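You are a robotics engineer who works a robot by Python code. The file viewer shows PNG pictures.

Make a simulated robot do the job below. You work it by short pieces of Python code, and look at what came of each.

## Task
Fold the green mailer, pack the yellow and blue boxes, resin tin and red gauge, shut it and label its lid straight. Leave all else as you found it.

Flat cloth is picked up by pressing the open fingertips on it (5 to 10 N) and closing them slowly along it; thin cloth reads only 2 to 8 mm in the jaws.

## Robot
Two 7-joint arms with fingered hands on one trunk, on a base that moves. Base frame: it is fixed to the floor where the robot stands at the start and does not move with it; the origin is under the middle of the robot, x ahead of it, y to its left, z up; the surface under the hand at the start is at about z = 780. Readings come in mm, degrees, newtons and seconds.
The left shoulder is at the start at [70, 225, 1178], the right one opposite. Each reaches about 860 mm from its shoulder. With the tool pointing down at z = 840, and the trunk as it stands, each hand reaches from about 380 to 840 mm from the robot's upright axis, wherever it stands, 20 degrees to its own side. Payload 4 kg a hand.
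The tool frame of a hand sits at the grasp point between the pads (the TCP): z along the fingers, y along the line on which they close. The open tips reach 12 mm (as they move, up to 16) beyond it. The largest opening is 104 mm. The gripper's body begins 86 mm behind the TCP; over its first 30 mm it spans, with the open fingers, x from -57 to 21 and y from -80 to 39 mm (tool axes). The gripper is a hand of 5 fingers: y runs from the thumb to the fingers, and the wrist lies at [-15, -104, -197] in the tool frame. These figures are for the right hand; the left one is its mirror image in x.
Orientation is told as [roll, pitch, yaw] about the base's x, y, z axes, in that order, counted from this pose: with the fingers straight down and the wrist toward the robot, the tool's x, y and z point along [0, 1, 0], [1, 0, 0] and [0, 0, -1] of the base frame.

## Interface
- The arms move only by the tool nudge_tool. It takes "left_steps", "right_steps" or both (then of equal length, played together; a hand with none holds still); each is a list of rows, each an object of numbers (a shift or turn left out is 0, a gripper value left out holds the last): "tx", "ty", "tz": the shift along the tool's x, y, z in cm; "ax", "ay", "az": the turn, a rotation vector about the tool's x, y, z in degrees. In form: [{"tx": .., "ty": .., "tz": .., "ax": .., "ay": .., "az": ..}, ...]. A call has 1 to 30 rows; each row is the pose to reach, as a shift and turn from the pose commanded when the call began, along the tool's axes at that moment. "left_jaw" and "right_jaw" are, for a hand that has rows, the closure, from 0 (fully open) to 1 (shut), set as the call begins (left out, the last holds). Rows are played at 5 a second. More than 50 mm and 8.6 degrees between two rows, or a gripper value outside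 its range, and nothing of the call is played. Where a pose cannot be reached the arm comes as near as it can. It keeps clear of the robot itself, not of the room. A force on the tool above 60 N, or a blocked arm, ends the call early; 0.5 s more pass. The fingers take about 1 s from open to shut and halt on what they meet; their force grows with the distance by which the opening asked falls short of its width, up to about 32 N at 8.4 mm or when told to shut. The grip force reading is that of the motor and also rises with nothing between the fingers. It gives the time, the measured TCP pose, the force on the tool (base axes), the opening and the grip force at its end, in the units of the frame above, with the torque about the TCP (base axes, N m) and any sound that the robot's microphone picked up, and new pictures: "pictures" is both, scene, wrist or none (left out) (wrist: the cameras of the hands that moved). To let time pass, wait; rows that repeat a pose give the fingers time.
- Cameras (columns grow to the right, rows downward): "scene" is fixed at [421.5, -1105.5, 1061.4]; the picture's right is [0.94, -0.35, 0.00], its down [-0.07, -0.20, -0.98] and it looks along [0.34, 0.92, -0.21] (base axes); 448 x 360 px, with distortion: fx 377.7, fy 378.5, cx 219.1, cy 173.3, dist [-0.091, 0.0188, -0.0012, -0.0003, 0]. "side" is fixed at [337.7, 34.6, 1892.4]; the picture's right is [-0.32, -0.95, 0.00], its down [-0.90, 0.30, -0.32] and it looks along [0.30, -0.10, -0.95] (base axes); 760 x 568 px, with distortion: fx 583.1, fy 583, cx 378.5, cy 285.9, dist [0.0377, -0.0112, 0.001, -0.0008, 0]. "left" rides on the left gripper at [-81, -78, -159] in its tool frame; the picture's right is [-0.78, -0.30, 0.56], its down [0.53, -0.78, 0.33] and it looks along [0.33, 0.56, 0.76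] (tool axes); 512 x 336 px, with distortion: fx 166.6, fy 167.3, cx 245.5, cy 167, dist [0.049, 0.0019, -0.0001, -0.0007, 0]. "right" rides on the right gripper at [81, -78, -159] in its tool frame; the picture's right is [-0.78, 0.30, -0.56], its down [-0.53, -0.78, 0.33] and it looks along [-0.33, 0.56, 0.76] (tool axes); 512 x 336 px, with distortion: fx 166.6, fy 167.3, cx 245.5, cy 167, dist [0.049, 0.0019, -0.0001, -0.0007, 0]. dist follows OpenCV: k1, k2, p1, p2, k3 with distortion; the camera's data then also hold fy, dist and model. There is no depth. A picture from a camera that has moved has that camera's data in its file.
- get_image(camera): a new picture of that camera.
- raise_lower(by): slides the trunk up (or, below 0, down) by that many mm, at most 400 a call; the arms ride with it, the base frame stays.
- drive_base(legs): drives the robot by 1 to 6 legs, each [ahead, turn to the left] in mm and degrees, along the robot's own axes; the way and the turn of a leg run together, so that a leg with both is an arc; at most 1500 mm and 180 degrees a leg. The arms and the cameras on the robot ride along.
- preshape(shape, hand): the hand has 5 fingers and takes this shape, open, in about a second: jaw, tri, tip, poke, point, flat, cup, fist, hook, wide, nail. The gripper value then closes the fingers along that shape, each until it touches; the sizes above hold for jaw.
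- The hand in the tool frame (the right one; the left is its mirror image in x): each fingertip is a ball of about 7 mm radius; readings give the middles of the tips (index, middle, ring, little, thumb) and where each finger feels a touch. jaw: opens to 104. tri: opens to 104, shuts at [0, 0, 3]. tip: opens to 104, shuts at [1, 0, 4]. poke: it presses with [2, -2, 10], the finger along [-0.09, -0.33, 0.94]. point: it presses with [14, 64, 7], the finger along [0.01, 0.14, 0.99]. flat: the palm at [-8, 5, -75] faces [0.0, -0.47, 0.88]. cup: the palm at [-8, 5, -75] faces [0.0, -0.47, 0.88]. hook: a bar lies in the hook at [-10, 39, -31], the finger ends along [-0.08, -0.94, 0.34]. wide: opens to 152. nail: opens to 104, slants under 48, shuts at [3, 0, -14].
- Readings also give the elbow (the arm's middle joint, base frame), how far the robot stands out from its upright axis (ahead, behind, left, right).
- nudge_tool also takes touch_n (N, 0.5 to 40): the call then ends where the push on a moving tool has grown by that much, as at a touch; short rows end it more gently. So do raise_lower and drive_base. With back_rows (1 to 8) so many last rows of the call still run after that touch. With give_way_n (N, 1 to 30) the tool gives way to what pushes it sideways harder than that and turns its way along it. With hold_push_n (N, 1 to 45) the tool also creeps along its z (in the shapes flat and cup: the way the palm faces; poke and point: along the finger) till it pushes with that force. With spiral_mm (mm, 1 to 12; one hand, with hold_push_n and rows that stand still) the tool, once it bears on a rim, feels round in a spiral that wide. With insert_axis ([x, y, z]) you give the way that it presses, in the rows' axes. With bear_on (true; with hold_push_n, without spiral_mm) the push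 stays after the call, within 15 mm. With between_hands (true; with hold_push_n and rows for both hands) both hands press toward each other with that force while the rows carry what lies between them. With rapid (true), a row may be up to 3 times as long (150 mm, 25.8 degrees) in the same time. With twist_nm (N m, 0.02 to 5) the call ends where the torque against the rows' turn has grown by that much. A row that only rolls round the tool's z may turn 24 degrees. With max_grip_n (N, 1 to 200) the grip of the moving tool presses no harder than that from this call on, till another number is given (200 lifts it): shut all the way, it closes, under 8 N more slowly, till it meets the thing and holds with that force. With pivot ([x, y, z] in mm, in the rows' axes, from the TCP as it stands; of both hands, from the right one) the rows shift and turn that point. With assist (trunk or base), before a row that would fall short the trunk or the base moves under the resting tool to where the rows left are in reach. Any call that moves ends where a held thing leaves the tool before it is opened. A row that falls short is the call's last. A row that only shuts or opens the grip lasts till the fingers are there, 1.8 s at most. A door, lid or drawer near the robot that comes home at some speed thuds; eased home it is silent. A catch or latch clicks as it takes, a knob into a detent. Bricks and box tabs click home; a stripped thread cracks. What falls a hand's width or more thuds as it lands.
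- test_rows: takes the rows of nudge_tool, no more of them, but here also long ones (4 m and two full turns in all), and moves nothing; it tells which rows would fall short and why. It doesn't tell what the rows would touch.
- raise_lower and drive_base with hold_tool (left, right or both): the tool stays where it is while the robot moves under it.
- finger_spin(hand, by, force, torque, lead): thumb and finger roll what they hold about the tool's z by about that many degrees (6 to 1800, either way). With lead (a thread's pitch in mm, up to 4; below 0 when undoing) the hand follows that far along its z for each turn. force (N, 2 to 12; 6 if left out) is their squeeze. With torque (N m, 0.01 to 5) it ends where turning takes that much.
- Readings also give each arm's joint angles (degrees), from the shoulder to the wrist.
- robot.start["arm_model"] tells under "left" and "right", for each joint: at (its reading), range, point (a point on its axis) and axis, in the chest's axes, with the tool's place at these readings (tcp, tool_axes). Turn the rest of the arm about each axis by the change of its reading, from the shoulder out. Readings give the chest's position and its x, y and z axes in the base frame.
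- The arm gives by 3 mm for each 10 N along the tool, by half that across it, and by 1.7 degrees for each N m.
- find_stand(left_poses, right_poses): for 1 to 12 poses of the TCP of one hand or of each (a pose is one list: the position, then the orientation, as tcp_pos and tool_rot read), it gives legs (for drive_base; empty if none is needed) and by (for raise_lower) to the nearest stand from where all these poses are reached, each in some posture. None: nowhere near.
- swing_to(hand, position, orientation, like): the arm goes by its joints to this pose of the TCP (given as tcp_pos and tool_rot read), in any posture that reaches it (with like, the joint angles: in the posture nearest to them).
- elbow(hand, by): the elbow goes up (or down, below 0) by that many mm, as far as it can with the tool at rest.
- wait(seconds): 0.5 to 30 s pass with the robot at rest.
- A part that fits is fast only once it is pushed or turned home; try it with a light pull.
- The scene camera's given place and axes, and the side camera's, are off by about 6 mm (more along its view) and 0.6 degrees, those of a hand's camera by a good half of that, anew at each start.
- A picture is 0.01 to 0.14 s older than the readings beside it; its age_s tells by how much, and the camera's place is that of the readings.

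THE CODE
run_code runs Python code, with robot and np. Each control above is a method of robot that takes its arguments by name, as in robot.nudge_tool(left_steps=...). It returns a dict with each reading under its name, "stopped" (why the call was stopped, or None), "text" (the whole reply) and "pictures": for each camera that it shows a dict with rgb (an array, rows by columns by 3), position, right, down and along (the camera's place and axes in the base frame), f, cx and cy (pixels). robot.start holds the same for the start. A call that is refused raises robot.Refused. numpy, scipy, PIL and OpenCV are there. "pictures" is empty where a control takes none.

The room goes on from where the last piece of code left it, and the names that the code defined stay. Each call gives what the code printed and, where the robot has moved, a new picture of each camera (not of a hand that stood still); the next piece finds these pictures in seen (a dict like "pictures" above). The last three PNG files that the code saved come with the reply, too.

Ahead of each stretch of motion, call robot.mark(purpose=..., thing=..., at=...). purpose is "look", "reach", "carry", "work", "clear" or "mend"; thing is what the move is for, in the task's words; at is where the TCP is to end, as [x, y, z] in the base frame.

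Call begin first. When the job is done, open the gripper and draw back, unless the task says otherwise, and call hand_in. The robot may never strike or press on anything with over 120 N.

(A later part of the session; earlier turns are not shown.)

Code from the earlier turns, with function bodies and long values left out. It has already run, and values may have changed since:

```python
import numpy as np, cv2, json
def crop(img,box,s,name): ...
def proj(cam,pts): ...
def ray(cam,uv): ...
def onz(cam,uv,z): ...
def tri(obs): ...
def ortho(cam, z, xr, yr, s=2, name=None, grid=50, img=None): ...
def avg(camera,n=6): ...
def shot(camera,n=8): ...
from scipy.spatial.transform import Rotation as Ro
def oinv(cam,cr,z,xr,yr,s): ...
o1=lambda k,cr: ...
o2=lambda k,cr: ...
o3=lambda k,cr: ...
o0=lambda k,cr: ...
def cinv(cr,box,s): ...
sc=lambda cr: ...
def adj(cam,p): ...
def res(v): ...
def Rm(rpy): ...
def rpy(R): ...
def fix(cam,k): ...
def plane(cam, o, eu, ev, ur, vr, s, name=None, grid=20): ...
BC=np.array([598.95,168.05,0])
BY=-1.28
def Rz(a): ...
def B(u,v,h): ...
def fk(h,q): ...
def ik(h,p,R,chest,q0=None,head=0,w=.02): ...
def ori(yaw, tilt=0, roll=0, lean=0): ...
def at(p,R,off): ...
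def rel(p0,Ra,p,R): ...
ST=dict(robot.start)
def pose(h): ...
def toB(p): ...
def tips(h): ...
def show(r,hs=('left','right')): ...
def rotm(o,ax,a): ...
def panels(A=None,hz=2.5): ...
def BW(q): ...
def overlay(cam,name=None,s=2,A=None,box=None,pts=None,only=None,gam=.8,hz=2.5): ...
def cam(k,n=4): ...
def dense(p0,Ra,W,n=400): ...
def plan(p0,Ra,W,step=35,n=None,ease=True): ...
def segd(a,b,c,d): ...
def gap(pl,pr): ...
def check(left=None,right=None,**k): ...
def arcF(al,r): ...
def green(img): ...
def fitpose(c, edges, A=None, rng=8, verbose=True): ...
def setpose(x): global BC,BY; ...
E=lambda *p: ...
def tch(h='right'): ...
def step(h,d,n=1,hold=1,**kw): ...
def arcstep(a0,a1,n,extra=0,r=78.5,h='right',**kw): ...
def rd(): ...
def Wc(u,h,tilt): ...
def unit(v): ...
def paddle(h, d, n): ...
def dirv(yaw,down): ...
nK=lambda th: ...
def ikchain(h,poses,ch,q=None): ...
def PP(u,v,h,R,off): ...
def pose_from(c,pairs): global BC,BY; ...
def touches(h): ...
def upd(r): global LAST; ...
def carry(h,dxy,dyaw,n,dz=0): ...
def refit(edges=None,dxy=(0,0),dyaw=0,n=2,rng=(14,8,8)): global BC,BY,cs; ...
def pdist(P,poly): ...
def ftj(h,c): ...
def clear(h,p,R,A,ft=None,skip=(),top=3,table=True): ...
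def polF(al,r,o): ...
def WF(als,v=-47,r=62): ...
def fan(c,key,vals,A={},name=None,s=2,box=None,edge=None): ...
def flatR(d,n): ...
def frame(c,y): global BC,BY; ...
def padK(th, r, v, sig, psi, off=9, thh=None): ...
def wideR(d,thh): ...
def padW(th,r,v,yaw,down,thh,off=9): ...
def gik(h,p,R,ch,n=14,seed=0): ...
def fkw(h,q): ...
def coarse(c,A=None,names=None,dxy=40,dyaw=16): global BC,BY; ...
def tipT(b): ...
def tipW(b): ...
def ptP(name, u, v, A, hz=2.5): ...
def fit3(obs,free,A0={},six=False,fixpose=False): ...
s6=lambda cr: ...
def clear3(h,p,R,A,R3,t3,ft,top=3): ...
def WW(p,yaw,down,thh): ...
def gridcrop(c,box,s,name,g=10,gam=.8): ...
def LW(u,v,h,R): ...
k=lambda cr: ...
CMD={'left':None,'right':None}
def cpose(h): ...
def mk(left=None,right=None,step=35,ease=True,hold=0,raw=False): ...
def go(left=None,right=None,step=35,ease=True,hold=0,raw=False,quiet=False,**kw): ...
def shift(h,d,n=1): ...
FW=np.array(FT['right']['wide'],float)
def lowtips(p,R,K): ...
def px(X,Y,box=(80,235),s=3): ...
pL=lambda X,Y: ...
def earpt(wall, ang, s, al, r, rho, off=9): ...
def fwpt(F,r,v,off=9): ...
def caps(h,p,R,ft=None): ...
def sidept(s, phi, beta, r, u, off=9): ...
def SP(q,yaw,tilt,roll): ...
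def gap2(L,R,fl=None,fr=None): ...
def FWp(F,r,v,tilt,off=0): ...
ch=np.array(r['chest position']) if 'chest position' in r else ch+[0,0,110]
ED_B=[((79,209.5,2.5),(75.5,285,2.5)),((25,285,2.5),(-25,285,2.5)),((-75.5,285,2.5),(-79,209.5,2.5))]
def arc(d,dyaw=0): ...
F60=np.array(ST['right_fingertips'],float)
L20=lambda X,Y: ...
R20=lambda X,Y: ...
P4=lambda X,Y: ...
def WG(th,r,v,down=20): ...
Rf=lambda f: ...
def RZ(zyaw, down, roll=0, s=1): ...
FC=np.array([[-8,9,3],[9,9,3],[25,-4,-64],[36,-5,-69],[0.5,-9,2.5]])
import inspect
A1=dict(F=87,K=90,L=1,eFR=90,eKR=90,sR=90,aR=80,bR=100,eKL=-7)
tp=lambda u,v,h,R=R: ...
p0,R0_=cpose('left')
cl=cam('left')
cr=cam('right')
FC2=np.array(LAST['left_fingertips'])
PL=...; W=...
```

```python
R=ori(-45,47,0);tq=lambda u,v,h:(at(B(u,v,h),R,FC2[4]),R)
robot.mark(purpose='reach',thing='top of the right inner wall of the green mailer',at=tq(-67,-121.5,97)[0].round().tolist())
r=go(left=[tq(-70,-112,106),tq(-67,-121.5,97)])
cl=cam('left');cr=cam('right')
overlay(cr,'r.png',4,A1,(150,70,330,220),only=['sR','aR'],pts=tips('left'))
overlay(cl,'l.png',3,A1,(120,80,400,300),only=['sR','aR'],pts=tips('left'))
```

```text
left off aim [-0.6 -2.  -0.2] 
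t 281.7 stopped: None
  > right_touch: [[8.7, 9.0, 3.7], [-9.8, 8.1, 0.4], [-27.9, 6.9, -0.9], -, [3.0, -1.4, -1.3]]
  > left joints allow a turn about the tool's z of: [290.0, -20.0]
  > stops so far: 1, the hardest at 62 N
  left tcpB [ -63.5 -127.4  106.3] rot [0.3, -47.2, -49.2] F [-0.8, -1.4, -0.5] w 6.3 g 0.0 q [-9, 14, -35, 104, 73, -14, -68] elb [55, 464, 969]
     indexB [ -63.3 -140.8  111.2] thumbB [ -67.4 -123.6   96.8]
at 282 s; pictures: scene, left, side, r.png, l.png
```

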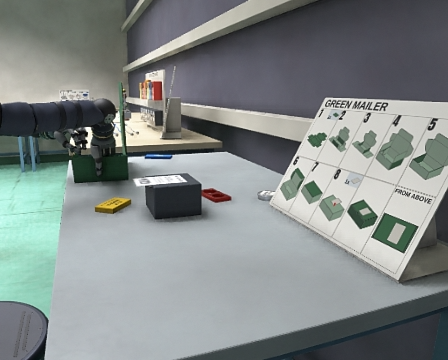

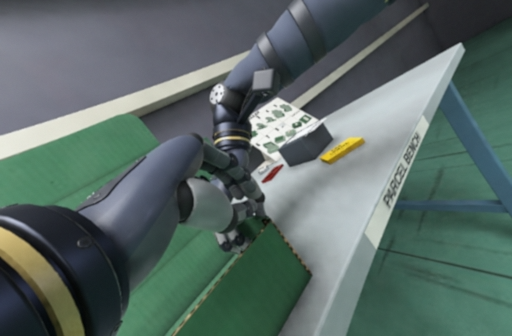

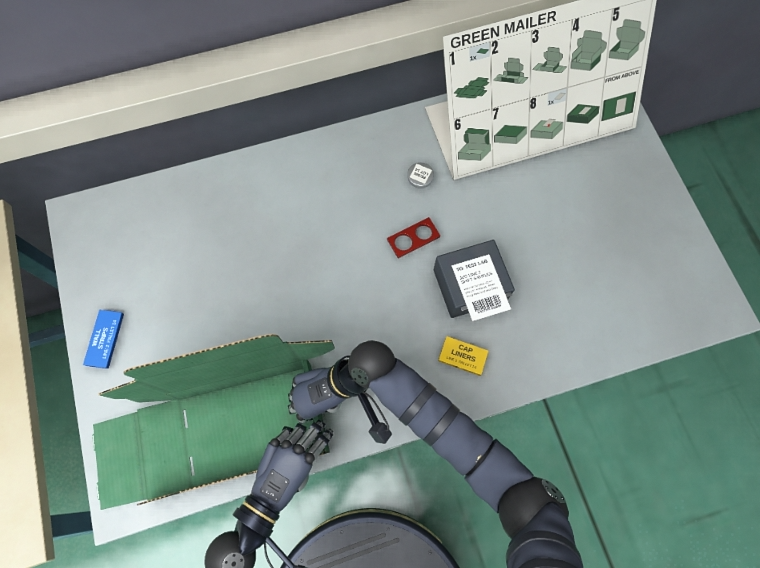

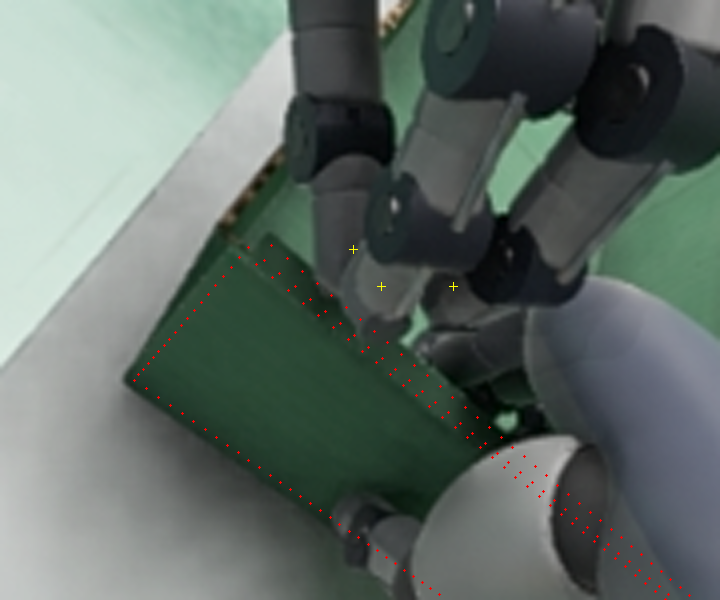

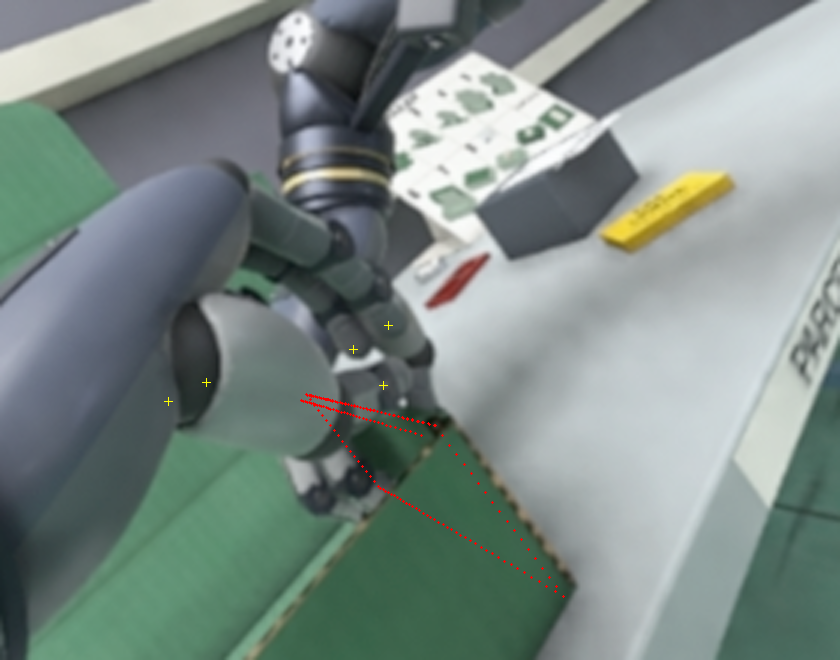

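```python
cR=CMD['right']
robot.mark(purpose='work',thing='press the right inner wall of the green mailer home',at=tq(-67,-121,88)[0].round().tolist())
W=[tq(-67,-120.5,h) for h in (93,90,87,84,81,78,75,73)]
r=go(left=W,raw=True,touch_n=28)
print(touches('left'));print(r['text'])
cl=cam('left');cr=cam('right')
overlay(cr,'r.png',4,A1,(150,70,330,220),only=['sR','aR'],pts=tips('left'))
```

```text
left off aim [ 0.2 -0.7  8.3] CMD kept
t 284.0 stopped: None
  > left_touch: [-, -, -, -, [-2.1, -9.7, 4.5]]
  > right_touch: [[9.8, 9.1, 3.2], [-10.3, 8.1, 1.6], [-26.9, 6.7, -0.6], -, [2.6, 0.0, -0.6]]
  > left joints allow a turn about the tool's z of: [290.0, -30.0]
  > stops so far: 1, the hardest at 62 N
  left tcpB [ -62.8 -125.    90.8] rot [-0.2, -47.7, -49.5] F [0.3, -2.3, 17.9] w 6.5 g 0.1 q [-6, 16, -37, 101, 92, -11, -84] elb [69, 477, 968]
     indexB [ -62.8 -138.4   95.8] thumbB [ -64.5 -124.5   89.5]
[(4, [-66.6, -124.2, 80.6])]
t: 284.0
left_tcp_pos: [435.3, 110.7, 870.8]
left_tool_rot: [-0.2, -47.7, -49.5]
left_force: [0.3, -2.3, 17.9]
left_wrist_torque: [0.03, 0.05, 0.01]
left_grip_width: 6.5
left_grasp_force: 0.1
left_shape: tri
left_fingertips: [[-9.4, 10.1, 3.7], [8.6, 9.3, 4.1], [25.1, -6.7, -56.0], [35.5, -8.4, -61.3], [-0.8, -2.0, -0.3]]
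left_touch: [-, -, -, -, [-2.1, -9.7, 4.5]]
left_joint angles: [-6.5, 16.0, -37.3, 100.6, 91.9, -10.9, -84.0]
left_elbow: [68.6, 477.0, 968.5]
right_tcp_pos: [490.1, 104.4, 807.3]
right_tool_rot: [-1.1, -1.2, 90.1]
right_force: [4.3, -1.4, 31.7]
right_wrist_torque: [0.15, 0.11, 0.01]
right_grip_width: 15.5
right_grasp_force: 31.8
right_shape: wide
right_fingertips: [[8.4, 13.2, 2.8], [-10.8, 13.3, 2.0], [-27.0, 12.2, -1.0], [-42.2, 11.5, -12.0], [1.2, -5.4, -0.6]]
right_touch: [[9.8, 9.1, 3.2], [-10.3, 8.1, 1.6], [-26.9, 6.7, -0.6], -, [2.6, 0.0, -0.6]]
right_joint angles: [24.1, 19.8, -36.5, 82.4, 63.0, -72.4, -64.5]
right_elbow: [234.0, -154.4, 1008.9]
left joints allow a turn about the tool's z of: [290.0, -30.0]
trunk travel left (down, up): [-784.0, 156.0]
robot x, y, heading: [17.6, 170.0, 0.3]
stands out: [532.0, 270.0, 377.0, 404.0]
chest position: [14.5, 171.1, 1289.4]
chest axes: [[1.0, 0.0005, 0.0038], [-0.0005, 1.0, -0.0001], [-0.0038, 0.0001, 1.0]]
stops so far: 1, the hardest at 62 N
at 284 s; pictures: scene, left, side, r.png
```

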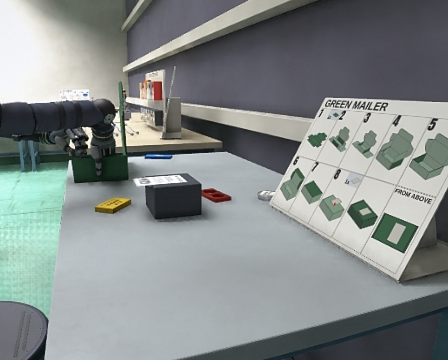

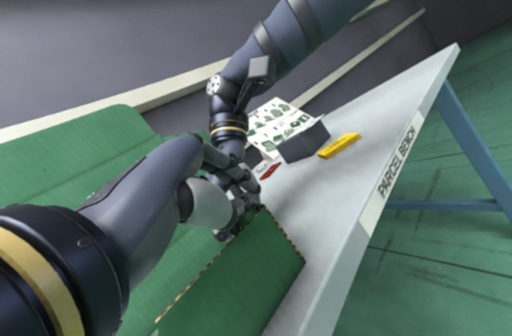

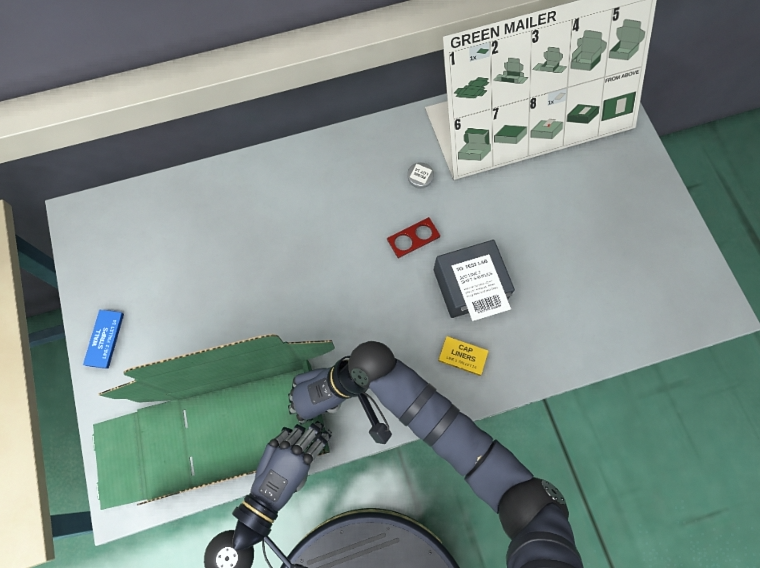

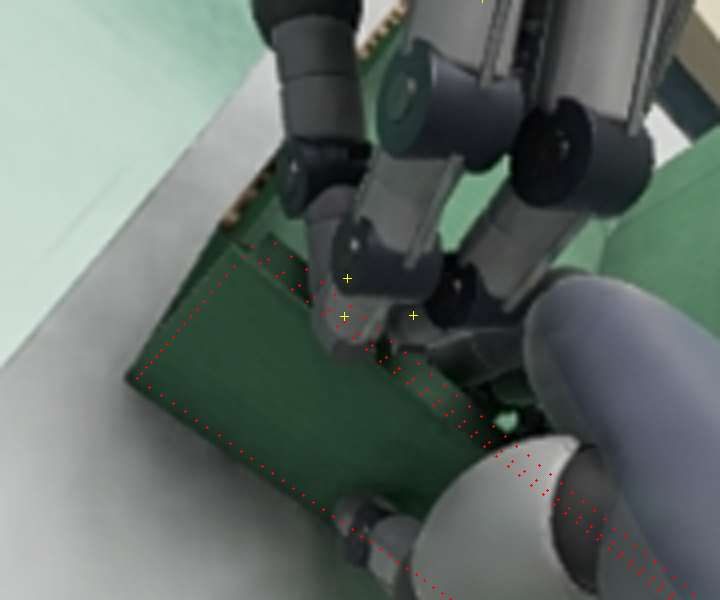

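```python
W=[tq(-67,-120,83),tq(-67,-119,91),tq(-67,-117.5,93),tq(-67,-117,91)]+[tq(-67,-116.5,h) for h in (88,85,82,79,76,73,70,67)]
r=go(left=W,raw=True)
print(touches('left'),touches('right'));print(r['text'])
cl=cam('left');cr=cam('right')
overlay(cr,'r.png',4,A1,(150,70,330,220),only=[],pts=tips('left'))
overlay(cl,'l.png',5,A1,(180,160,330,290),only=[],pts=tips('left'))
```

```text
left off aim [-1.   0.9 12.9] CMD kept
t 286.9 stopped: None
  > left_touch: [-, -, -, -, [-2.8, -6.6, 5.7]]
  > right_touch: [[8.9, 9.2, 3.5], [-10.0, 8.1, 1.2], [-26.7, 7.2, -1.4], -, [2.3, 0.0, -1.4]]
  > left joints allow a turn about the tool's z of: [290.0, -80.0]
  > heard: click, click
  > stops so far: 1, the hardest at 62 N
  left tcpB [ -64.2 -119.5   89.4] rot [-0.5, -47.9, -49.2] F [-6.1, 4.9, 26.0] w 6.1 g 0.1 q [-8, 16, -36, 101, 95, -12, -87] elb [64, 472, 966]
     indexB [ -64.1 -132.9   94.5] thumbB [ -64.4 -118.9   88.7]
[(4, [-66.3, -121.4, 80.7])] [(0, [-18.3, -119.4, 22.5]), (1, [0.6, -119.1, 25.2]), (2, [17.2, -118.8, 28.1]), (4, [-11.1, -128.2, 27.4])]
t: 286.9
left_tcp_pos: [434.4, 116.3, 869.4]
left_tool_rot: [-0.5, -47.9, -49.2]
left_force: [-6.1, 4.9, 26.0]
left_wrist_torque: [0.01, 0.1, 0.0]
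left_grip_width: 6.1
left_grasp_force: 0.1
left_shape: tri
left_fingertips: [[-9.4, 10.1, 3.7], [8.6, 9.3, 4.1], [25.1, -6.7, -56.0], [35.5, -8.4, -61.3], [0.2, -0.9, 0.0]]
left_touch: [-, -, -, -, [-2.8, -6.6, 5.7]]
left_joint angles: [-7.8, 15.5, -35.7, 100.7, 94.7, -12.5, -87.4]
left_elbow: [64.1, 472.0, 966.0]
right_tcp_pos: [489.0, 103.7, 806.0]
right_tool_rot: [-1.2, -1.0, 90.2]
right_force: [5.8, -3.6, 27.4]
right_wrist_torque: [0.23, 0.04, -0.02]
right_grip_width: 15.4
right_grasp_force: 32.6
right_shape: wide
right_fingertips: [[8.4, 13.2, 2.8], [-10.8, 13.3, 2.0], [-27.0, 12.2, -1.0], [-42.2, 11.5, -12.0], [1.2, -5.4, -0.6]]
right_touch: [[8.9, 9.2, 3.5], [-10.0, 8.1, 1.2], [-26.7, 7.2, -1.4], -, [2.3, 0.0, -1.4]]
right_joint angles: [24.1, 19.9, -36.5, 82.3, 62.9, -72.4, -64.6]
right_elbow: [231.9, -155.8, 1007.7]
left joints allow a turn about the tool's z of: [290.0, -80.0]
trunk travel left (down, up): [-784.0, 156.0]
robot x, y, heading: [17.6, 170.0, 0.3]
stands out: [532.0, 270.0, 375.0, 404.0]
chest position: [12.9, 172.1, 1287.9]
chest axes: [[1.0, 0.0007, 0.0048], [-0.0007, 1.0, -0.0009], [-0.0048, 0.0009, 1.0]]
heard: click, click
stops so far: 1, the hardest at 62 N
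at 287 s; pictures: scene, left, side, r.png, l.png
```

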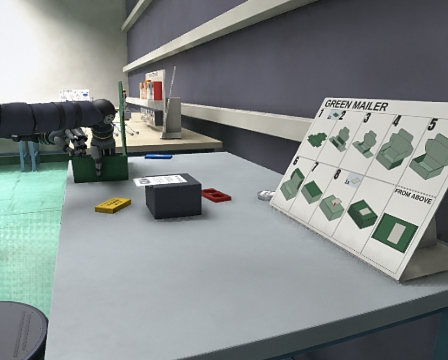

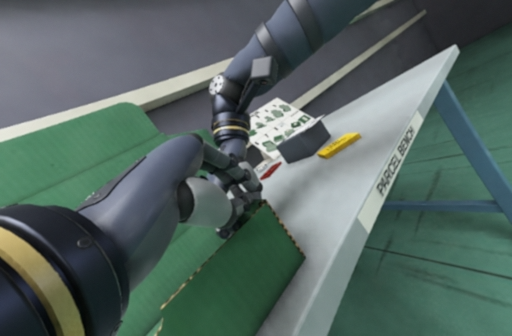

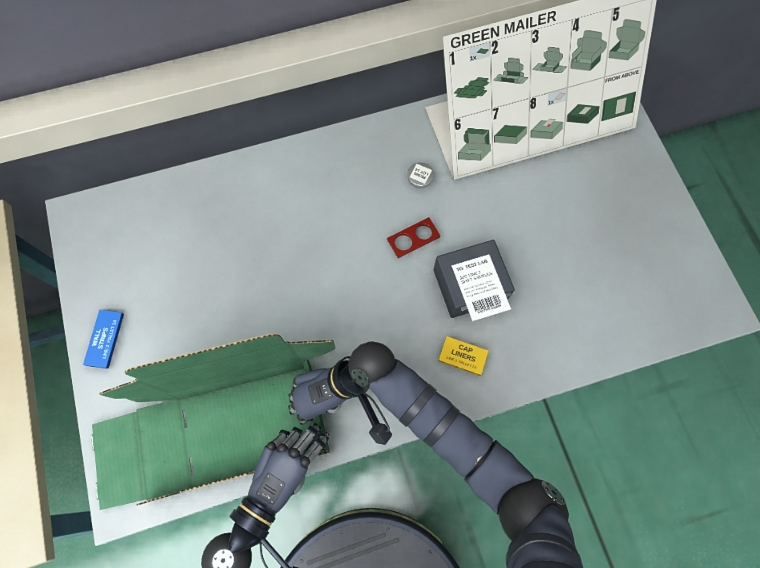

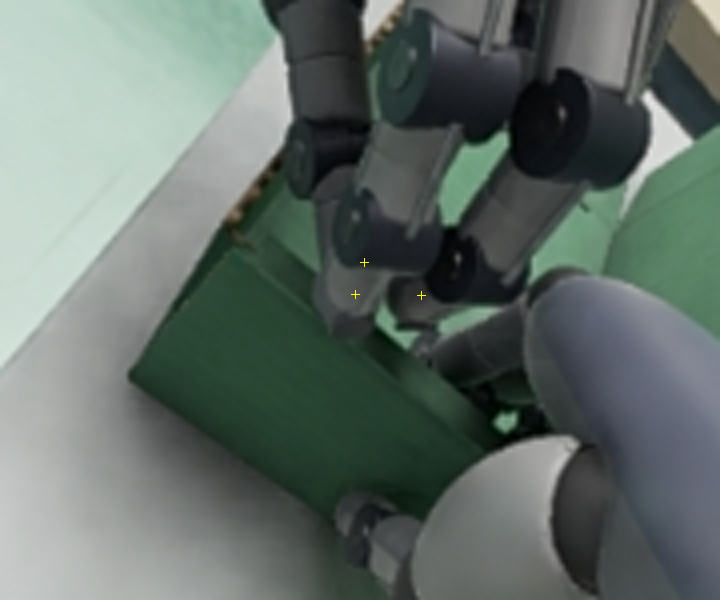

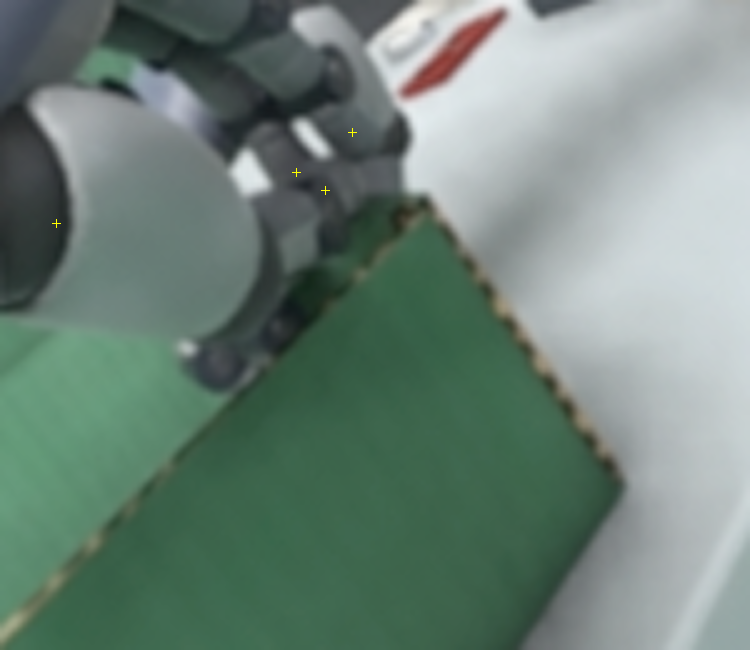

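```python
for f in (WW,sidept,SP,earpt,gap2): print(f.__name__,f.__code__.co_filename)
print(''.join(inspect.findsource(earpt)[0]))
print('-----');print(''.join(inspect.findsource(WW)[0]))
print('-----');print(''.join(inspect.findsource(sidept)[0]))
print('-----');print(''.join(inspect.findsource(SP)[0]))
```

```text
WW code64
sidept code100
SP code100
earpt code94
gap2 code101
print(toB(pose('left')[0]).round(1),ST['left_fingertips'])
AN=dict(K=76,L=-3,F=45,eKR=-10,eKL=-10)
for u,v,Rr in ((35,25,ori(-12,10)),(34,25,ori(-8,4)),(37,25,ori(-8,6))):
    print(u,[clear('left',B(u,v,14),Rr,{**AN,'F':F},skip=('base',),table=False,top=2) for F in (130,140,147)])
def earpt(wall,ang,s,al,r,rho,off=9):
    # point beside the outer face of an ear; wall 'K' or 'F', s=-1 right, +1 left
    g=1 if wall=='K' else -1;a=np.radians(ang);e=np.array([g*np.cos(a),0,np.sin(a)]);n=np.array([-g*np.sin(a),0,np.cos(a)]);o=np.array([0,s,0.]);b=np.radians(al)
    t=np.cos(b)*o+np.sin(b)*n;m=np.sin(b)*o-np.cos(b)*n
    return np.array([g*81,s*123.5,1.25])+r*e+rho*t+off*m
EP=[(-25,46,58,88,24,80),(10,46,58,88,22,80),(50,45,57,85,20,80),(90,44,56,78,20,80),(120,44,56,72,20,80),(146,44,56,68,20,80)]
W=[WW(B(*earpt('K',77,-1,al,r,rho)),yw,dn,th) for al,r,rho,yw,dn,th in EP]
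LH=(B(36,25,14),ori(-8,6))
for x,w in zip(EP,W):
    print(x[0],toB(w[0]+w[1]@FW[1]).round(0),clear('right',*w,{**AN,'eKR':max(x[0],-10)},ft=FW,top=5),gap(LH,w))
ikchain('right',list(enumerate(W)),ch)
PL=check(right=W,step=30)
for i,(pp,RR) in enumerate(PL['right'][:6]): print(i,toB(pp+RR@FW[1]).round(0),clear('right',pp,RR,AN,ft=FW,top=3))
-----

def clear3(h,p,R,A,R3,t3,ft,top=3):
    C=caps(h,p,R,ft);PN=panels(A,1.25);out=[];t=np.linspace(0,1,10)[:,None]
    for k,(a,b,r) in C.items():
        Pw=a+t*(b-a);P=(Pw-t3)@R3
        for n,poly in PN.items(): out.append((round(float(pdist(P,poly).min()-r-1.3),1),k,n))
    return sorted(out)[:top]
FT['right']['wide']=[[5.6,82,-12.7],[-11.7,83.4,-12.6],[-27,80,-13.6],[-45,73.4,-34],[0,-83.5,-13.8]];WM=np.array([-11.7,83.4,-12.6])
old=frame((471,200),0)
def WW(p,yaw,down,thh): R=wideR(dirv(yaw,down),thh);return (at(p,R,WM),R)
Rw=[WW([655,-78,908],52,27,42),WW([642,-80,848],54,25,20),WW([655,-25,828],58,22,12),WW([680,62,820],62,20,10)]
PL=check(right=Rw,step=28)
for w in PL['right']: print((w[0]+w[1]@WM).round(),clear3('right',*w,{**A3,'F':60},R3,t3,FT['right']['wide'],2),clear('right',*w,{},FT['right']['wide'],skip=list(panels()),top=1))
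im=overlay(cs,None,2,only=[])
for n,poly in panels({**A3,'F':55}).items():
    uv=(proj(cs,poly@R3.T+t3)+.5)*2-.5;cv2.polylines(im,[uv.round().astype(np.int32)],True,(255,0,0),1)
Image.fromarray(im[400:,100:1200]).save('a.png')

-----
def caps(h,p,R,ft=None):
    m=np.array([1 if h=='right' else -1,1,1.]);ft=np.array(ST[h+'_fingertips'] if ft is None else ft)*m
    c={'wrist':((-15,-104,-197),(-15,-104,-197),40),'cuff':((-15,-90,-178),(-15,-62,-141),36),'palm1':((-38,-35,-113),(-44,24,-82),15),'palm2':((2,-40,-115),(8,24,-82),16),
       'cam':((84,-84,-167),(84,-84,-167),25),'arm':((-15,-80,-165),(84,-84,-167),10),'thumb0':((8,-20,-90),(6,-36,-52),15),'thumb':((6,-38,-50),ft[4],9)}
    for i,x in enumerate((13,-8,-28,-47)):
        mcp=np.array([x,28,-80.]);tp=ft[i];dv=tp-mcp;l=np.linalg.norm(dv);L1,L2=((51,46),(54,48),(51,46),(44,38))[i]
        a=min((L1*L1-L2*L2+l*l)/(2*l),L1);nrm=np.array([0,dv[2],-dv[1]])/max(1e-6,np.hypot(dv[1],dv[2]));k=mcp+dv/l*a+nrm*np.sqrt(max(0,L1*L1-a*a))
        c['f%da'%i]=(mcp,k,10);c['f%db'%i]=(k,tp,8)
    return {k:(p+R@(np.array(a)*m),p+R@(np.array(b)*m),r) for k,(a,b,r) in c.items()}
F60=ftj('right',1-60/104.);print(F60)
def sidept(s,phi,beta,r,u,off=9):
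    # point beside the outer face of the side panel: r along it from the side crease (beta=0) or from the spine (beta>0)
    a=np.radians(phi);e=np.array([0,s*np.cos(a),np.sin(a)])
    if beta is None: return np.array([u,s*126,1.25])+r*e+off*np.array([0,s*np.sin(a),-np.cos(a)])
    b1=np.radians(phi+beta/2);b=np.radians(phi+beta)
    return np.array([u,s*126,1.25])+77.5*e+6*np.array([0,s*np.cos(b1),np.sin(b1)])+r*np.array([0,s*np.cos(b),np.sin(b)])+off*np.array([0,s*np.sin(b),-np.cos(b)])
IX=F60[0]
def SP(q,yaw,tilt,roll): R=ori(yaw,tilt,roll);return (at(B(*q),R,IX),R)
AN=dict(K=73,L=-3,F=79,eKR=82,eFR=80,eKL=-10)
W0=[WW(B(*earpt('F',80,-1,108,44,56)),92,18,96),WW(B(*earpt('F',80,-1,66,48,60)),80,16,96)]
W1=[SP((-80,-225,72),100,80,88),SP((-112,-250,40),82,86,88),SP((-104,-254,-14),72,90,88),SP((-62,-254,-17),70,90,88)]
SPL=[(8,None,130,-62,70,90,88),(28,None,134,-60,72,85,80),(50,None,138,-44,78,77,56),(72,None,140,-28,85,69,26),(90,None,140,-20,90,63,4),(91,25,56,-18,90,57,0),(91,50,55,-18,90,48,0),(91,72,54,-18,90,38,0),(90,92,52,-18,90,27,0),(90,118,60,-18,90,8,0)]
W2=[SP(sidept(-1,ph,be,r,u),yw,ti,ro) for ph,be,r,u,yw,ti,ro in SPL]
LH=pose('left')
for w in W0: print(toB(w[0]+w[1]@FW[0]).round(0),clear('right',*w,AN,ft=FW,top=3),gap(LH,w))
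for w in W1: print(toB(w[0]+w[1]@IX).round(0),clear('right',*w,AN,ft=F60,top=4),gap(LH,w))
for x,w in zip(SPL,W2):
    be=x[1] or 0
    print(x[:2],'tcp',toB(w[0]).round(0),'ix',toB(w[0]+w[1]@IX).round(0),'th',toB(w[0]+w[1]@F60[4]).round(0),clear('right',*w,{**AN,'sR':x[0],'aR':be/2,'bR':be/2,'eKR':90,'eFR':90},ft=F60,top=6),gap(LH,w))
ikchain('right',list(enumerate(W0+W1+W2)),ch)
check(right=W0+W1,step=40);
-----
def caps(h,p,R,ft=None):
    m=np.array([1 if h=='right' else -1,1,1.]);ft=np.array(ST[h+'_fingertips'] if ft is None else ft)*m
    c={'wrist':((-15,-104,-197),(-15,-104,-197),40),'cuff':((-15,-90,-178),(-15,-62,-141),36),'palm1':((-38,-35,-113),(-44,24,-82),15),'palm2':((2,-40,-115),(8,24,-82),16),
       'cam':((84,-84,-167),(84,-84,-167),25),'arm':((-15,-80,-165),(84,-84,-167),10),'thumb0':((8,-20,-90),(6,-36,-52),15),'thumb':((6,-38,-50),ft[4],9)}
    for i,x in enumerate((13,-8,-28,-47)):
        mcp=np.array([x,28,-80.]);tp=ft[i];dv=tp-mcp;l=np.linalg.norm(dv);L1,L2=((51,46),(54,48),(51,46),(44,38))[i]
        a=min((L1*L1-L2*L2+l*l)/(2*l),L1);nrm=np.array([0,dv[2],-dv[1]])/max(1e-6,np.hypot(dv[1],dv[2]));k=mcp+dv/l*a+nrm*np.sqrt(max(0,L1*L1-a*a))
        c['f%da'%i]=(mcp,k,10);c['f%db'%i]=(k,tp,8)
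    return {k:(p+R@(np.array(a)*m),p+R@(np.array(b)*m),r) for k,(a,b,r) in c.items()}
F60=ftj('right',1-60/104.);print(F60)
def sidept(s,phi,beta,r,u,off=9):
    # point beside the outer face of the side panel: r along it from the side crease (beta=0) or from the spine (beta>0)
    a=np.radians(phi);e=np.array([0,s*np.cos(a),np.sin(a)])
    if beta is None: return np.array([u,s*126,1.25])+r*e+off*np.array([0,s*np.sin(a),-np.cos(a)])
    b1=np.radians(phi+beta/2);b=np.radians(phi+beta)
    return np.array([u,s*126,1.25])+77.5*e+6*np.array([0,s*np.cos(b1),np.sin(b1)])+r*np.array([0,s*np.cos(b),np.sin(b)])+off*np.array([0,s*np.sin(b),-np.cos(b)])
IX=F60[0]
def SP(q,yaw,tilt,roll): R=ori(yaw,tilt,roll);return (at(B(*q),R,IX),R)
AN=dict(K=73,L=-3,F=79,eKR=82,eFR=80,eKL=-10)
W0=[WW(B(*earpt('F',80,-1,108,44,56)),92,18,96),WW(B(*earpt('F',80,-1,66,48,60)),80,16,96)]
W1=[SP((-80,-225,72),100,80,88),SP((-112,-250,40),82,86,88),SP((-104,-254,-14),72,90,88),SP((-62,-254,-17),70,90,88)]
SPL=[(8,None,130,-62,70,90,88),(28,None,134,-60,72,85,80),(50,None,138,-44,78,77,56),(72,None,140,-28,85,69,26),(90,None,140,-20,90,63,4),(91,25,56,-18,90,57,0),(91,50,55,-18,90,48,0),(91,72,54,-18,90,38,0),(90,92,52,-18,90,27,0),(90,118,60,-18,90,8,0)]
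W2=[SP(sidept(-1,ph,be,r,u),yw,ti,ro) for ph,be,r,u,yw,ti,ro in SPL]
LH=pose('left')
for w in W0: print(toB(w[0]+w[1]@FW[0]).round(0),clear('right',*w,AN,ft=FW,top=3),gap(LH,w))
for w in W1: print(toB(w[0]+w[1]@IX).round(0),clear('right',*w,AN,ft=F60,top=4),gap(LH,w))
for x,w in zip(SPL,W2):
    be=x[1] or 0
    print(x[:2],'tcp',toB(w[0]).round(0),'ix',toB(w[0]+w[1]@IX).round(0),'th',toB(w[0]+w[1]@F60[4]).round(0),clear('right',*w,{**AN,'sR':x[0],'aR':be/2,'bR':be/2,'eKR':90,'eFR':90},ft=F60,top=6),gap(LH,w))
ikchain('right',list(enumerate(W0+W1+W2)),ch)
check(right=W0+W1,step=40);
at 287 s; pictures: none, as the robot has not moved
```

```python
Mv=np.diag([1,-1,1.]);Mx=np.diag([-1,1,1.])
def mir(w):
    q=toB(w[0])*[1,-1,1];return (B(*q),Rz(BY)@Mv@Rz(-BY)@w[1]@Mx)
FWL=FW*[-1,1,1];F60L=F60*[-1,1,1]
refit(ED_B,n=4,rng=(8,8,8))
BC0,BY0=BC.copy(),BY
pr,Rr=pose('right');relp=toB(pr);relR=Rz(-BY)@Rr
print(relp,rpy(relR))
def boxto(c,yaw,dh=0): return (np.array([c[0],c[1],780])+Rz(yaw)@(relp+[0,0,dh]),Rz(yaw)@relR)
for c,yaw in (((505,135),16),((500,150),16),((495,135),13)):
    W=[boxto(BC0[:2],BY0,1),boxto(c,yaw,1)]
    PL,rows=mk(right=W,step=20);print(c,yaw,len(PL['right']),robot.test_rows(**rows)['text'].split('\n')[0])
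    ikchain('right',list(enumerate(W)),np.array(ST['chest position']) if 'chest position' in ST else ch)
    for q in((-81,126,0),(-62,254,0),(-75.5,285,0),(-82,203,0)): print(q,(np.array([*c,0])+Rz(yaw)@q).round())
```

```text
du,dv [0.02 1.73] dyaw -0.1 n 27 rms 0.22
du,dv [-0.15  0.05] dyaw -0.04 n 27 rms 0.21
du,dv [-0.03  0.  ] dyaw -0.01 n 27 rms 0.21
pose [507.3 232.5   0. ] -4.43 table edge u -116.7 -105.2
[  -8.30154105 -129.78465774   26.        ] [-1.2       -1.        94.6349054]
(505, 135) 16 8 every row is in reach
0 [ 25.  20. -36.  82.  63. -73. -65.] 0.0 elbow [ 228. -154. 1009.] wrist [ 500.   -4. 1003.]
1 [ 37.  21. -35.  60.  74. -88. -98.] 0.0 elbow [ 283. -163. 1049.] wrist [ 581.  -89. 1003.]
(-81, 126, 0) [392. 234.   0.]
(-62, 254, 0) [375. 362.   0.]
(-75.5, 285, 0) [354. 388.   0.]
(-82, 203, 0) [370. 308.   0.]
(500, 150) 16 8 every row is in reach
0 [ 25.  20. -36.  82.  63. -73. -65.] 0.0 elbow [ 228. -154. 1009.] wrist [ 500.   -4. 1003.]
1 [ 36.  21. -36.  62.  73. -87. -96.] 0.0 elbow [ 280. -159. 1045.] wrist [ 576.  -74. 1003.]
(-81, 126, 0) [387. 249.   0.]
(-62, 254, 0) [370. 377.   0.]
(-75.5, 285, 0) [349. 403.   0.]
(-82, 203, 0) [365. 323.   0.]
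(495, 135) 13 8 every row is in reach
0 [ 25.  20. -36.  82.  63. -73. -65.] 0.0 elbow [ 228. -154. 1009.] wrist [ 500.   -4. 1003.]
1 [ 33.  24. -34.  67.  74. -86. -93.] 0.0 elbow [ 263. -177. 1040.] wrist [ 559.  -93. 1003.]
(-81, 126, 0) [388. 240.   0.]
(-62, 254, 0) [377. 369.   0.]
(-75.5, 285, 0) [357. 396.   0.]
(-82, 203, 0) [369. 314.   0.]
at 288 s; pictures: scene, side
```

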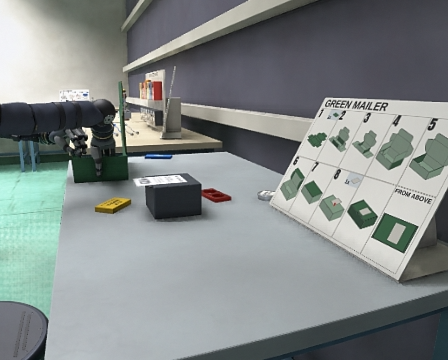

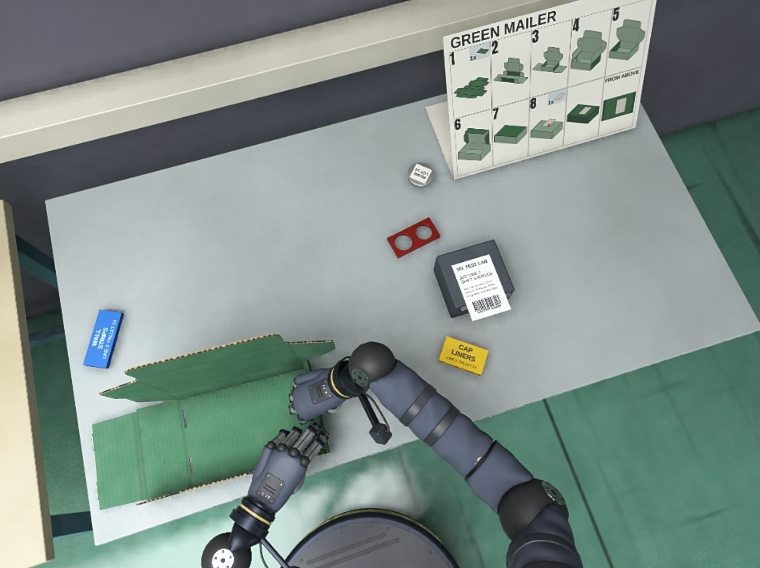

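```python
def leftseq(K=86,F=85):
    EPK=[(-25,46,58,88,24,86),(10,46,58,88,22,86),(50,45,57,85,20,86),(90,44,56,78,20,86),(120,44,56,72,20,86),(146,44,56,68,20,86)]
    WK=[mir(WW(B(*earpt('K',K,-1,al,r,rho)),yw,dn,th)) for al,r,rho,yw,dn,th in EPK]
    EPF=[(-14,44,55,62,18,96),(15,44,56,66,18,96),(50,44,56,78,18,96),(90,43,56,88,18,96),(120,43,56,94,18,96),(146,43,56,98,18,96)]
    WF=[mir(WW(B(*earpt('F',F,-1,al,r,rho)),yw,dn,th)) for al,r,rho,yw,dn,th in EPF]
    return EPK,WK,EPF,WF
def SPl(q,yaw,tilt,roll): return mir(SP(np.array(q)*[1,-1,1],yaw,tilt,roll))
frame((503,135),16)
chs=np.array([17,171,1289.])
EPK,WK,EPF,WF=leftseq()
AL=dict(K=86,L=1,F=85,eKR=90,eFR=90,sR=90,aR=90,bR=90,eKL=-7)
RHold=(B(15,-40,14),ori(65,6))
for x,w in zip(EPK,WK): print('K',x[0],toB(w[0]+w[1]@FWL[1]).round(0),clear('left',*w,{**AL,'eKL':max(x[0],-7)},ft=FWL,top=4),gap2(w,RHold,FWL,None))
for x,w in zip(EPF,WF): print('F',x[0],toB(w[0]+w[1]@FWL[1]).round(0),clear('left',*w,{**AL,'eKL':80,'eFL':max(x[0],0)},ft=FWL,top=4),gap2(w,RHold,FWL,None))
W1L=[mir(w) for w in [SP((-84,-232,72),98,82,88),SP((-112,-250,40),82,86,88),SP((-104,-254,-14),72,90,88),SP((-64,-254,-17),70,90,88)]]
SPL=[(8,None,130,-62,70,90,88),(28,None,134,-60,72,85,80),(50,None,138,-44,78,77,56),(72,None,140,-28,85,69,26),(90,None,140,-20,90,63,4),(91,25,56,-18,90,57,0),(91,50,55,-18,90,48,0),(91,72,54,-18,90,38,0),(90,92,52,-18,90,27,0),(90,118,60,-18,90,8,0)]
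W2L=[mir(SP(sidept(-1,ph,be,r,u),yw,ti,ro)) for ph,be,r,u,yw,ti,ro in SPL]
A2={**AL,'eKL':85,'eFL':85}
for w in W1L: print(toB(w[0]+w[1]@F60L[0]).round(0),clear('left',*w,A2,ft=F60L,top=4))
for x,w in zip(SPL,W2L):
    be=x[1] or 0
    print(x[:2],toB(w[0]+w[1]@F60L[0]).round(0),clear('left',*w,{**A2,'sL':x[0],'aL':be/2,'bL':be/2},ft=F60L,top=4),gap2(w,RHold,F60L,None))
ikchain('left',list(enumerate(WK+WF+W1L+W2L)),chs)
ikchain('right',[(0,boxto((503,135),12.4)),(1,RHold)],chs)
print(clear('right',*RHold,AL,top=4,skip=('base',),table=False))
frame(BC0[:2],BY0)
```

```text
K -25 [117. 172.  45.] [(14.2, 'f2b', 'eKL'), (15.1, 'f3b', 'table'), (16.9, 'f0b', 'eKL'), (17.2, 'f1b', 'eKL')] (167.0, 'f0b', 'f1a')
K 10 [ 83. 182.  47.] [(-2.2, 'f0b', 'eKL'), (-0.7, 'f2b', 'eKL'), (-0.3, 'f1b', 'eKL'), (15.6, 'f3b', 'bL')] (166.6, 'f0b', 'f1a')
K 50 [ 46. 167.  49.] [(-4.7, 'f0b', 'eKL'), (-0.3, 'f1b', 'eKL'), (4.5, 'f2b', 'eKL'), (14.3, 'f3b', 'sL')] (145.7, 'f0b', 'f0a')
K 90 [ 28. 133.  49.] [(-5.3, 'f0b', 'eKL'), (-0.3, 'f1b', 'eKL'), (7.3, 'f2b', 'eKL'), (14.8, 'f3b', 'sL')] (109.7, 'f0b', 'f0a')
K 120 [ 31. 103.  49.] [(-4.2, 'f0b', 'eKL'), (-0.3, 'f1b', 'eKL'), (7.4, 'f2b', 'eKL'), (14.9, 'f3b', 'sL')] (80.9, 'f0b', 'f0a')
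K 146 [45. 82. 48.] [(-2.2, 'f0b', 'eKL'), (-0.3, 'f1b', 'eKL'), (6.1, 'f2b', 'eKL'), (9.5, 'thumb', 'eFL')] (62.6, 'f0b', 'f0a')
F -14 [-107.  175.   43.] [(5.2, 'f1b', 'eFL'), (8.8, 'f1a', 'eFL'), (10.2, 'f2b', 'eFL'), (11.0, 'f0b', 'eFL')] (195.7, 'f0b', 'f0a')
F 15 [-79. 180.  46.] [(-1.8, 'f1b', 'eFL'), (-0.3, 'f0b', 'eFL'), (3.3, 'f2b', 'eFL'), (12.5, 'f3b', 'eFL')] (184.6, 'f0b', 'f0a')
F 50 [-48. 166.  48.] [(-3.2, 'f0b', 'eFL'), (-0.3, 'f1b', 'eFL'), (6.9, 'f2b', 'eFL'), (14.7, 'f3b', 'sL')] (159.1, 'f0b', 'f0a')
F 90 [-29. 133.  49.] [(-4.7, 'f0b', 'eFL'), (-0.3, 'f1b', 'eFL'), (7.4, 'f2b', 'eFL'), (14.6, 'f3b', 'sL')] (121.1, 'f0b', 'f0a')
F 120 [-32. 103.  49.] [(-4.4, 'f0b', 'eFL'), (-1.6, 'f1a', 'eKL'), (-0.3, 'f1b', 'eFL'), (0.3, 'f2a', 'eKL')] (96.6, 'f0b', 'f0a')
F 146 [-46.  82.  47.] [(-3.4, 'f0b', 'eFL'), (-0.3, 'f1b', 'eFL'), (-0.3, 'f3a', 'eKL'), (1.7, 'f3b', 'eKL')] (87.9, 'f0b', 'f0a')
[-84. 232.  72.] [(15.7, 'f3b', 'bL'), (17.4, 'f3a', 'bL'), (28.5, 'f3a', 'table'), (29.4, 'f2b', 'bL')]
[-112.  250.   40.] [(13.9, 'f2a', 'bL'), (15.3, 'f2b', 'bL'), (20.1, 'f3a', 'bL'), (20.1, 'f3b', 'bL')]
[-104.  254.  -14.] [(17.5, 'f0a', 'bL'), (17.6, 'f0b', 'bL'), (26.0, 'f1a', 'bL'), (26.7, 'f1b', 'bL')]
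[-64. 254. -17.] [(6.0, 'f0b', 'bL'), (8.8, 'f0a', 'bL'), (15.2, 'f0b', 'table'), (15.4, 'f1b', 'table')]
(8, None) [-62. 256.  10.] [(-0.3, 'f0b', 'bL'), (8.7, 'f0a', 'bL'), (14.1, 'f1b', 'table'), (14.7, 'f2b', 'table')] (253.6, 'f0b', 'f0a')
(28, None) [-60. 249.  56.] [(-0.3, 'f0b', 'bL'), (14.8, 'f1b', 'bL'), (15.0, 'f3b', 'table'), (16.8, 'f0a', 'bL')] (243.1, 'f0b', 'f0a')
(50, None) [-44. 222. 101.] [(-0.3, 'f0b', 'bL'), (12.2, 'f1b', 'bL'), (21.4, 'f0a', 'bL'), (26.1, 'f2b', 'bL')] (218.1, 'f0b', 'f0a')
(72, None) [-28. 178. 132.] [(-0.3, 'f0b', 'bL'), (5.9, 'f1b', 'bL'), (13.5, 'f2b', 'bL'), (25.4, 'f0a', 'bL')] (180.8, 'f1b', 'f0a')
(90, None) [-20. 135. 141.] [(-0.3, 'f0b', 'bL'), (0.7, 'f1b', 'bL'), (3.3, 'f2b', 'bL'), (14.0, 'f3b', 'bL')] (141.1, 'f1b', 'palm2')
(91, 25) [-18. 107. 139.] [(-0.3, 'f0b', 'bL'), (-0.0, 'f1b', 'bL'), (2.5, 'f2b', 'bL'), (9.7, 'thumb', 'eFL')] (113.1, 'f1b', 'palm2')
(91, 50) [-18.  85. 126.] [(-4.3, 'thumb', 'eFL'), (-0.3, 'f0b', 'bL'), (-0.2, 'f1b', 'bL'), (-0.1, 'thumb', 'sL')] (88.8, 'f1b', 'palm2')
(91, 72) [-18.  72. 108.] [(-9.6, 'thumb', 'eFL'), (-4.5, 'thumb', 'sL'), (-0.4, 'f1b', 'bL'), (-0.3, 'f0b', 'bL')] (71.5, 'f1b', 'f0a')
(90, 92) [-18.  69.  90.] [(-4.8, 'thumb', 'eFL'), (-0.8, 'thumb', 'sL'), (-0.5, 'f1b', 'bL'), (-0.3, 'f0b', 'bL')] (62.6, 'f2b', 'f0a')
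(90, 118) [-18.  64.  62.] [(-3.5, 'thumb', 'eFL'), (-0.5, 'f1b', 'bL'), (-0.3, 'f0b', 'bL'), (0.5, 'thumb', 'sL')] (43.4, 'f1a', 'f0a')
0 [ 23.  39. -38.  63. 121. -66.  -7.] 0.0 elbow [ 207.  592. 1052.] wrist [491. 562. 929.]
1 [ 16.  42. -35.  71. 124. -64.  -8.] 0.0 elbow [ 174.  607. 1050.] wrist [454. 566. 923.]
2 [  8.  43. -33.  81. 124. -55.  -9.] 0.0 elbow [ 137.  613. 1045.] wrist [410. 540. 916.]
3 [  2.  42. -35.  90. 120. -41.  -5.] 0.0 elbow [ 114.  608. 1036.] wrist [375. 489. 916.]
4 [  2.  39. -38.  94. 114. -30.  -1.] 0.0 elbow [ 114.  596. 1027.] wrist [364. 448. 916.]
5 [  5.  37. -42.  93. 109. -24.   4.] 0.0 elbow [ 126.  584. 1020.] wrist [369. 421. 915.]
6 [-37.  33. -17. 109. 114. -26. -32.] 0.0 elbow [ -66.  572. 1055.] wrist [176. 454. 901.]
7 [-31.  37. -17. 107. 116. -30. -27.] 0.0 elbow [ -34.  591. 1051.] wrist [215. 478. 903.]
8 [-17.  41. -22.  99. 117. -43. -20.] 0.0 elbow [  32.  607. 1041.] wrist [291. 503. 906.]
9 [ -3.  39. -28.  91. 115. -54. -14.] 0.0 elbow [  91.  596. 1026.] wrist [359. 493. 907.]
10 [  4.  36. -32.  87. 113. -58. -12.] 0.0 elbow [ 121.  582. 1018.] wrist [390. 471. 907.]
11 [  6.  34. -35.  85. 111. -60. -10.] 0.0 elbow [ 134.  572. 1013.] wrist [399. 450. 906.]
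12 [-34.  17.   5.  95. 126. -51. -38.] 0.0 elbow [ -73.  494. 1017.] wrist [191. 516. 855.]
13 [-39.   2.  11.  88. 133. -54. -53.] 0.0 elbow [-104.  411. 1019.] wrist [116. 472. 809.]
14 [-30.  -5.  16.  69. 139. -62. -64.] 0.0 elbow [-62. 372. 995.] wrist [105. 439. 741.]
15 [-26.  -5.  17.  67. 139. -59. -64.] 0.0 elbow [-38. 374. 984.] wrist [140. 442. 738.]
16 [-29.  -5.  16.  76. 139. -55. -60.] 0.0 elbow [-58. 373. 993.] wrist [141. 444. 765.]
17 [-34.  -4.  15.  88. 134. -51. -61.] 0.0 elbow [ -80.  376. 1004.] wrist [151. 451. 810.]
18 [-28.   0.  14.  91. 128. -58. -74.] 0.0 elbow [-53. 403. 990.] wrist [205. 478. 833.]
19 [-16.   8.  10.  86. 122. -70. -89.] 0.0 elbow [ 18. 446. 970.] wrist [302. 503. 857.]
20 [  -3.   12.    3.   81.  115.  -79. -100.] 0.0 elbow [ 91. 467. 966.] wrist [389. 496. 886.]
21 [ -1.  13.  -1.  84. 109. -75. -98.] 0.0 elbow [103. 467. 967.] wrist [408. 474. 910.]
22 [ -0.  14.  -5.  89.  99. -69. -91.] 0.0 elbow [106. 472. 968.] wrist [415. 451. 935.]
23 [  1.  15.  -9.  93.  88. -66. -81.] 0.0 elbow [114. 478. 970.] wrist [421. 430. 960.]
24 [  3.  16. -14.  97.  75. -65. -70.] 0.0 elbow [125. 485. 973.] wrist [426. 411. 985.]
25 [  9.  15. -21.  99.  52. -73. -52.] 0.0 elbow [157. 474. 976.] wrist [ 441.  358. 1021.]
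0 [ 33.  24. -34.  66.  74. -85. -93.] 0.0 elbow [ 268. -176. 1041.] wrist [ 565.  -94. 1002.]
1 [ 24.  16. -30.  74.  64. -68. -67.] 0.0 elbow [ 235. -135. 1005.] wrist [524. -25. 979.]
[(3.3, 'f3a', 'K'), (5.3, 'f3b', 'K'), (7.4, 'f3a', 'L'), (9.8, 'palm1', 'L')]
at 288 s; pictures: none, as the robot has not moved
```

```python
TC,TY=np.array([501,135.]),13.5   # hand-based yaw; the box may follow up to 4 deg more
frame(TC,16)
pre=mir(WW(B(70,-245,62),88,24,86))
mid=(B(-95,170,150),Rz(BY)@Ro.from_matrix(Rz(-BY)@pre[1]).as_matrix())
frame(BC0[:2],BY0)
pl,Rl=pose('left');pc,Rc=cpose('left')
Rv=Ro.from_matrix(pre[1]@Rl.T).as_rotvec();Rf=lambda f:Ro.from_rotvec(Rv*f).as_matrix()@Rl
WLp=[(pl+[-2,4,22],Rl),(np.array([395,215,925.]),Rf(.3)),(np.array([385,370,905.]),Rf(.75)),pre]
PLl=plan(pc,Rc,WLp,34)
prc,Rrc=cpose('right')
up=boxto(BC0[:2],BY0,-1.5)
PLr=[(prc+(up[0]-prc)*f,Rr) for f in (.35,.7,1)]
fs=[.03,.1,.2,.32,.45,.58,.71,.83,.93,.98,1]
PLr+=[boxto(BC0[:2]+(TC-BC0[:2])*f,BY0+(TY-BY0)*f,-1.5) for f in fs]
fs=[0,0,0]+fs
n=max(len(PLl),len(PLr));PLl+=[PLl[-1]]*(n-len(PLl));PLr+=[PLr[-1]]*(n-len(PLr));fs+=[1]*(n-len(fs));print(n)
for f,a,b in zip(fs,PLl,PLr):
    frame(BC0[:2]+(TC-BC0[:2])*f,BY0+(16-BY0)*f)
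    print(round(f,2),a[0].round(),clear('left',*a,AL,ft=FC2,top=2),gap2(a,b,FC2,None)[0])
print(clear('left',*pre,AL,ft=FWL,top=3))
frame(BC0[:2],BY0)
_,rows=mk(left=PLl,right=PLr,raw=True);print(robot.test_rows(**rows)['text'])
```

```text
15
0 [435. 117. 873.] [(-5.2, 'thumb', 'aR'), (-5.2, 'thumb', 'bR')] 7.8
0 [430. 125. 898.] [(20.7, 'thumb', 'aR'), (20.7, 'thumb', 'bR')] 16.1
0 [420. 145. 911.] [(33.3, 'thumb', 'F'), (41.7, 'thumb', 'aR')] 31.8
0.03 [407. 173. 920.] [(44.8, 'thumb', 'F'), (53.0, 'f1b', 'F')] 59.5
0.1 [397. 202. 924.] [(54.7, 'thumb', 'F'), (56.5, 'f1b', 'F')] 93.0
0.2 [393. 229. 925.] [(56.0, 'f1b', 'F'), (58.1, 'thumb', 'F')] 125.5
0.32 [391. 258. 923.] [(52.9, 'f1b', 'F'), (57.7, 'thumb', 'F')] 160.9
0.45 [388. 289. 920.] [(47.8, 'f1b', 'F'), (52.2, 'f1b', 'eFL')] 200.3
0.58 [387. 318. 916.] [(46.1, 'f1b', 'eFL'), (49.7, 'f1b', 'F')] 237.9
0.71 [386. 344. 912.] [(47.4, 'f1b', 'eFL'), (53.2, 'thumb', 'eFL')] 271.6
0.83 [385. 365. 906.] [(59.7, 'f1b', 'eFL'), (64.7, 'thumb', 'eFL')] 299.6
0.93 [388. 381. 900.] [(76.3, 'f1b', 'eFL'), (80.9, 'f0b', 'eFL')] 319.8
0.98 [399. 393. 892.] [(75.8, 'f3a', 'bL'), (76.3, 'f3a', 'table')] 330.6
1 [416. 403. 882.] [(60.7, 'f3a', 'table'), (62.6, 'f3a', 'bL')] 335.2
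1 [425. 407. 876.] [(52.8, 'f3a', 'table'), (54.3, 'palm1', 'table')] 335.6
[(29.7, 'f3b', 'bL'), (32.3, 'f3b', 'table'), (38.8, 'f2b', 'bL')]
every row is in reach
left fingertips at the last pose, as now bent (base frame): [[434.0, 396.0, 880.0], [431.0, 403.0, 863.0], [442.0, 466.0, 869.0], [442.0, 476.0, 861.0], [422.0, 408.0, 877.0]]
right fingertips at the last pose, as now bent (base frame): [[509.0, 17.0, 804.0], [528.0, 22.0, 805.0], [544.0, 26.0, 807.0], [558.0, 30.0, 820.0], [521.0, 2.0, 807.0]]
at 288 s; pictures: scene, side
```

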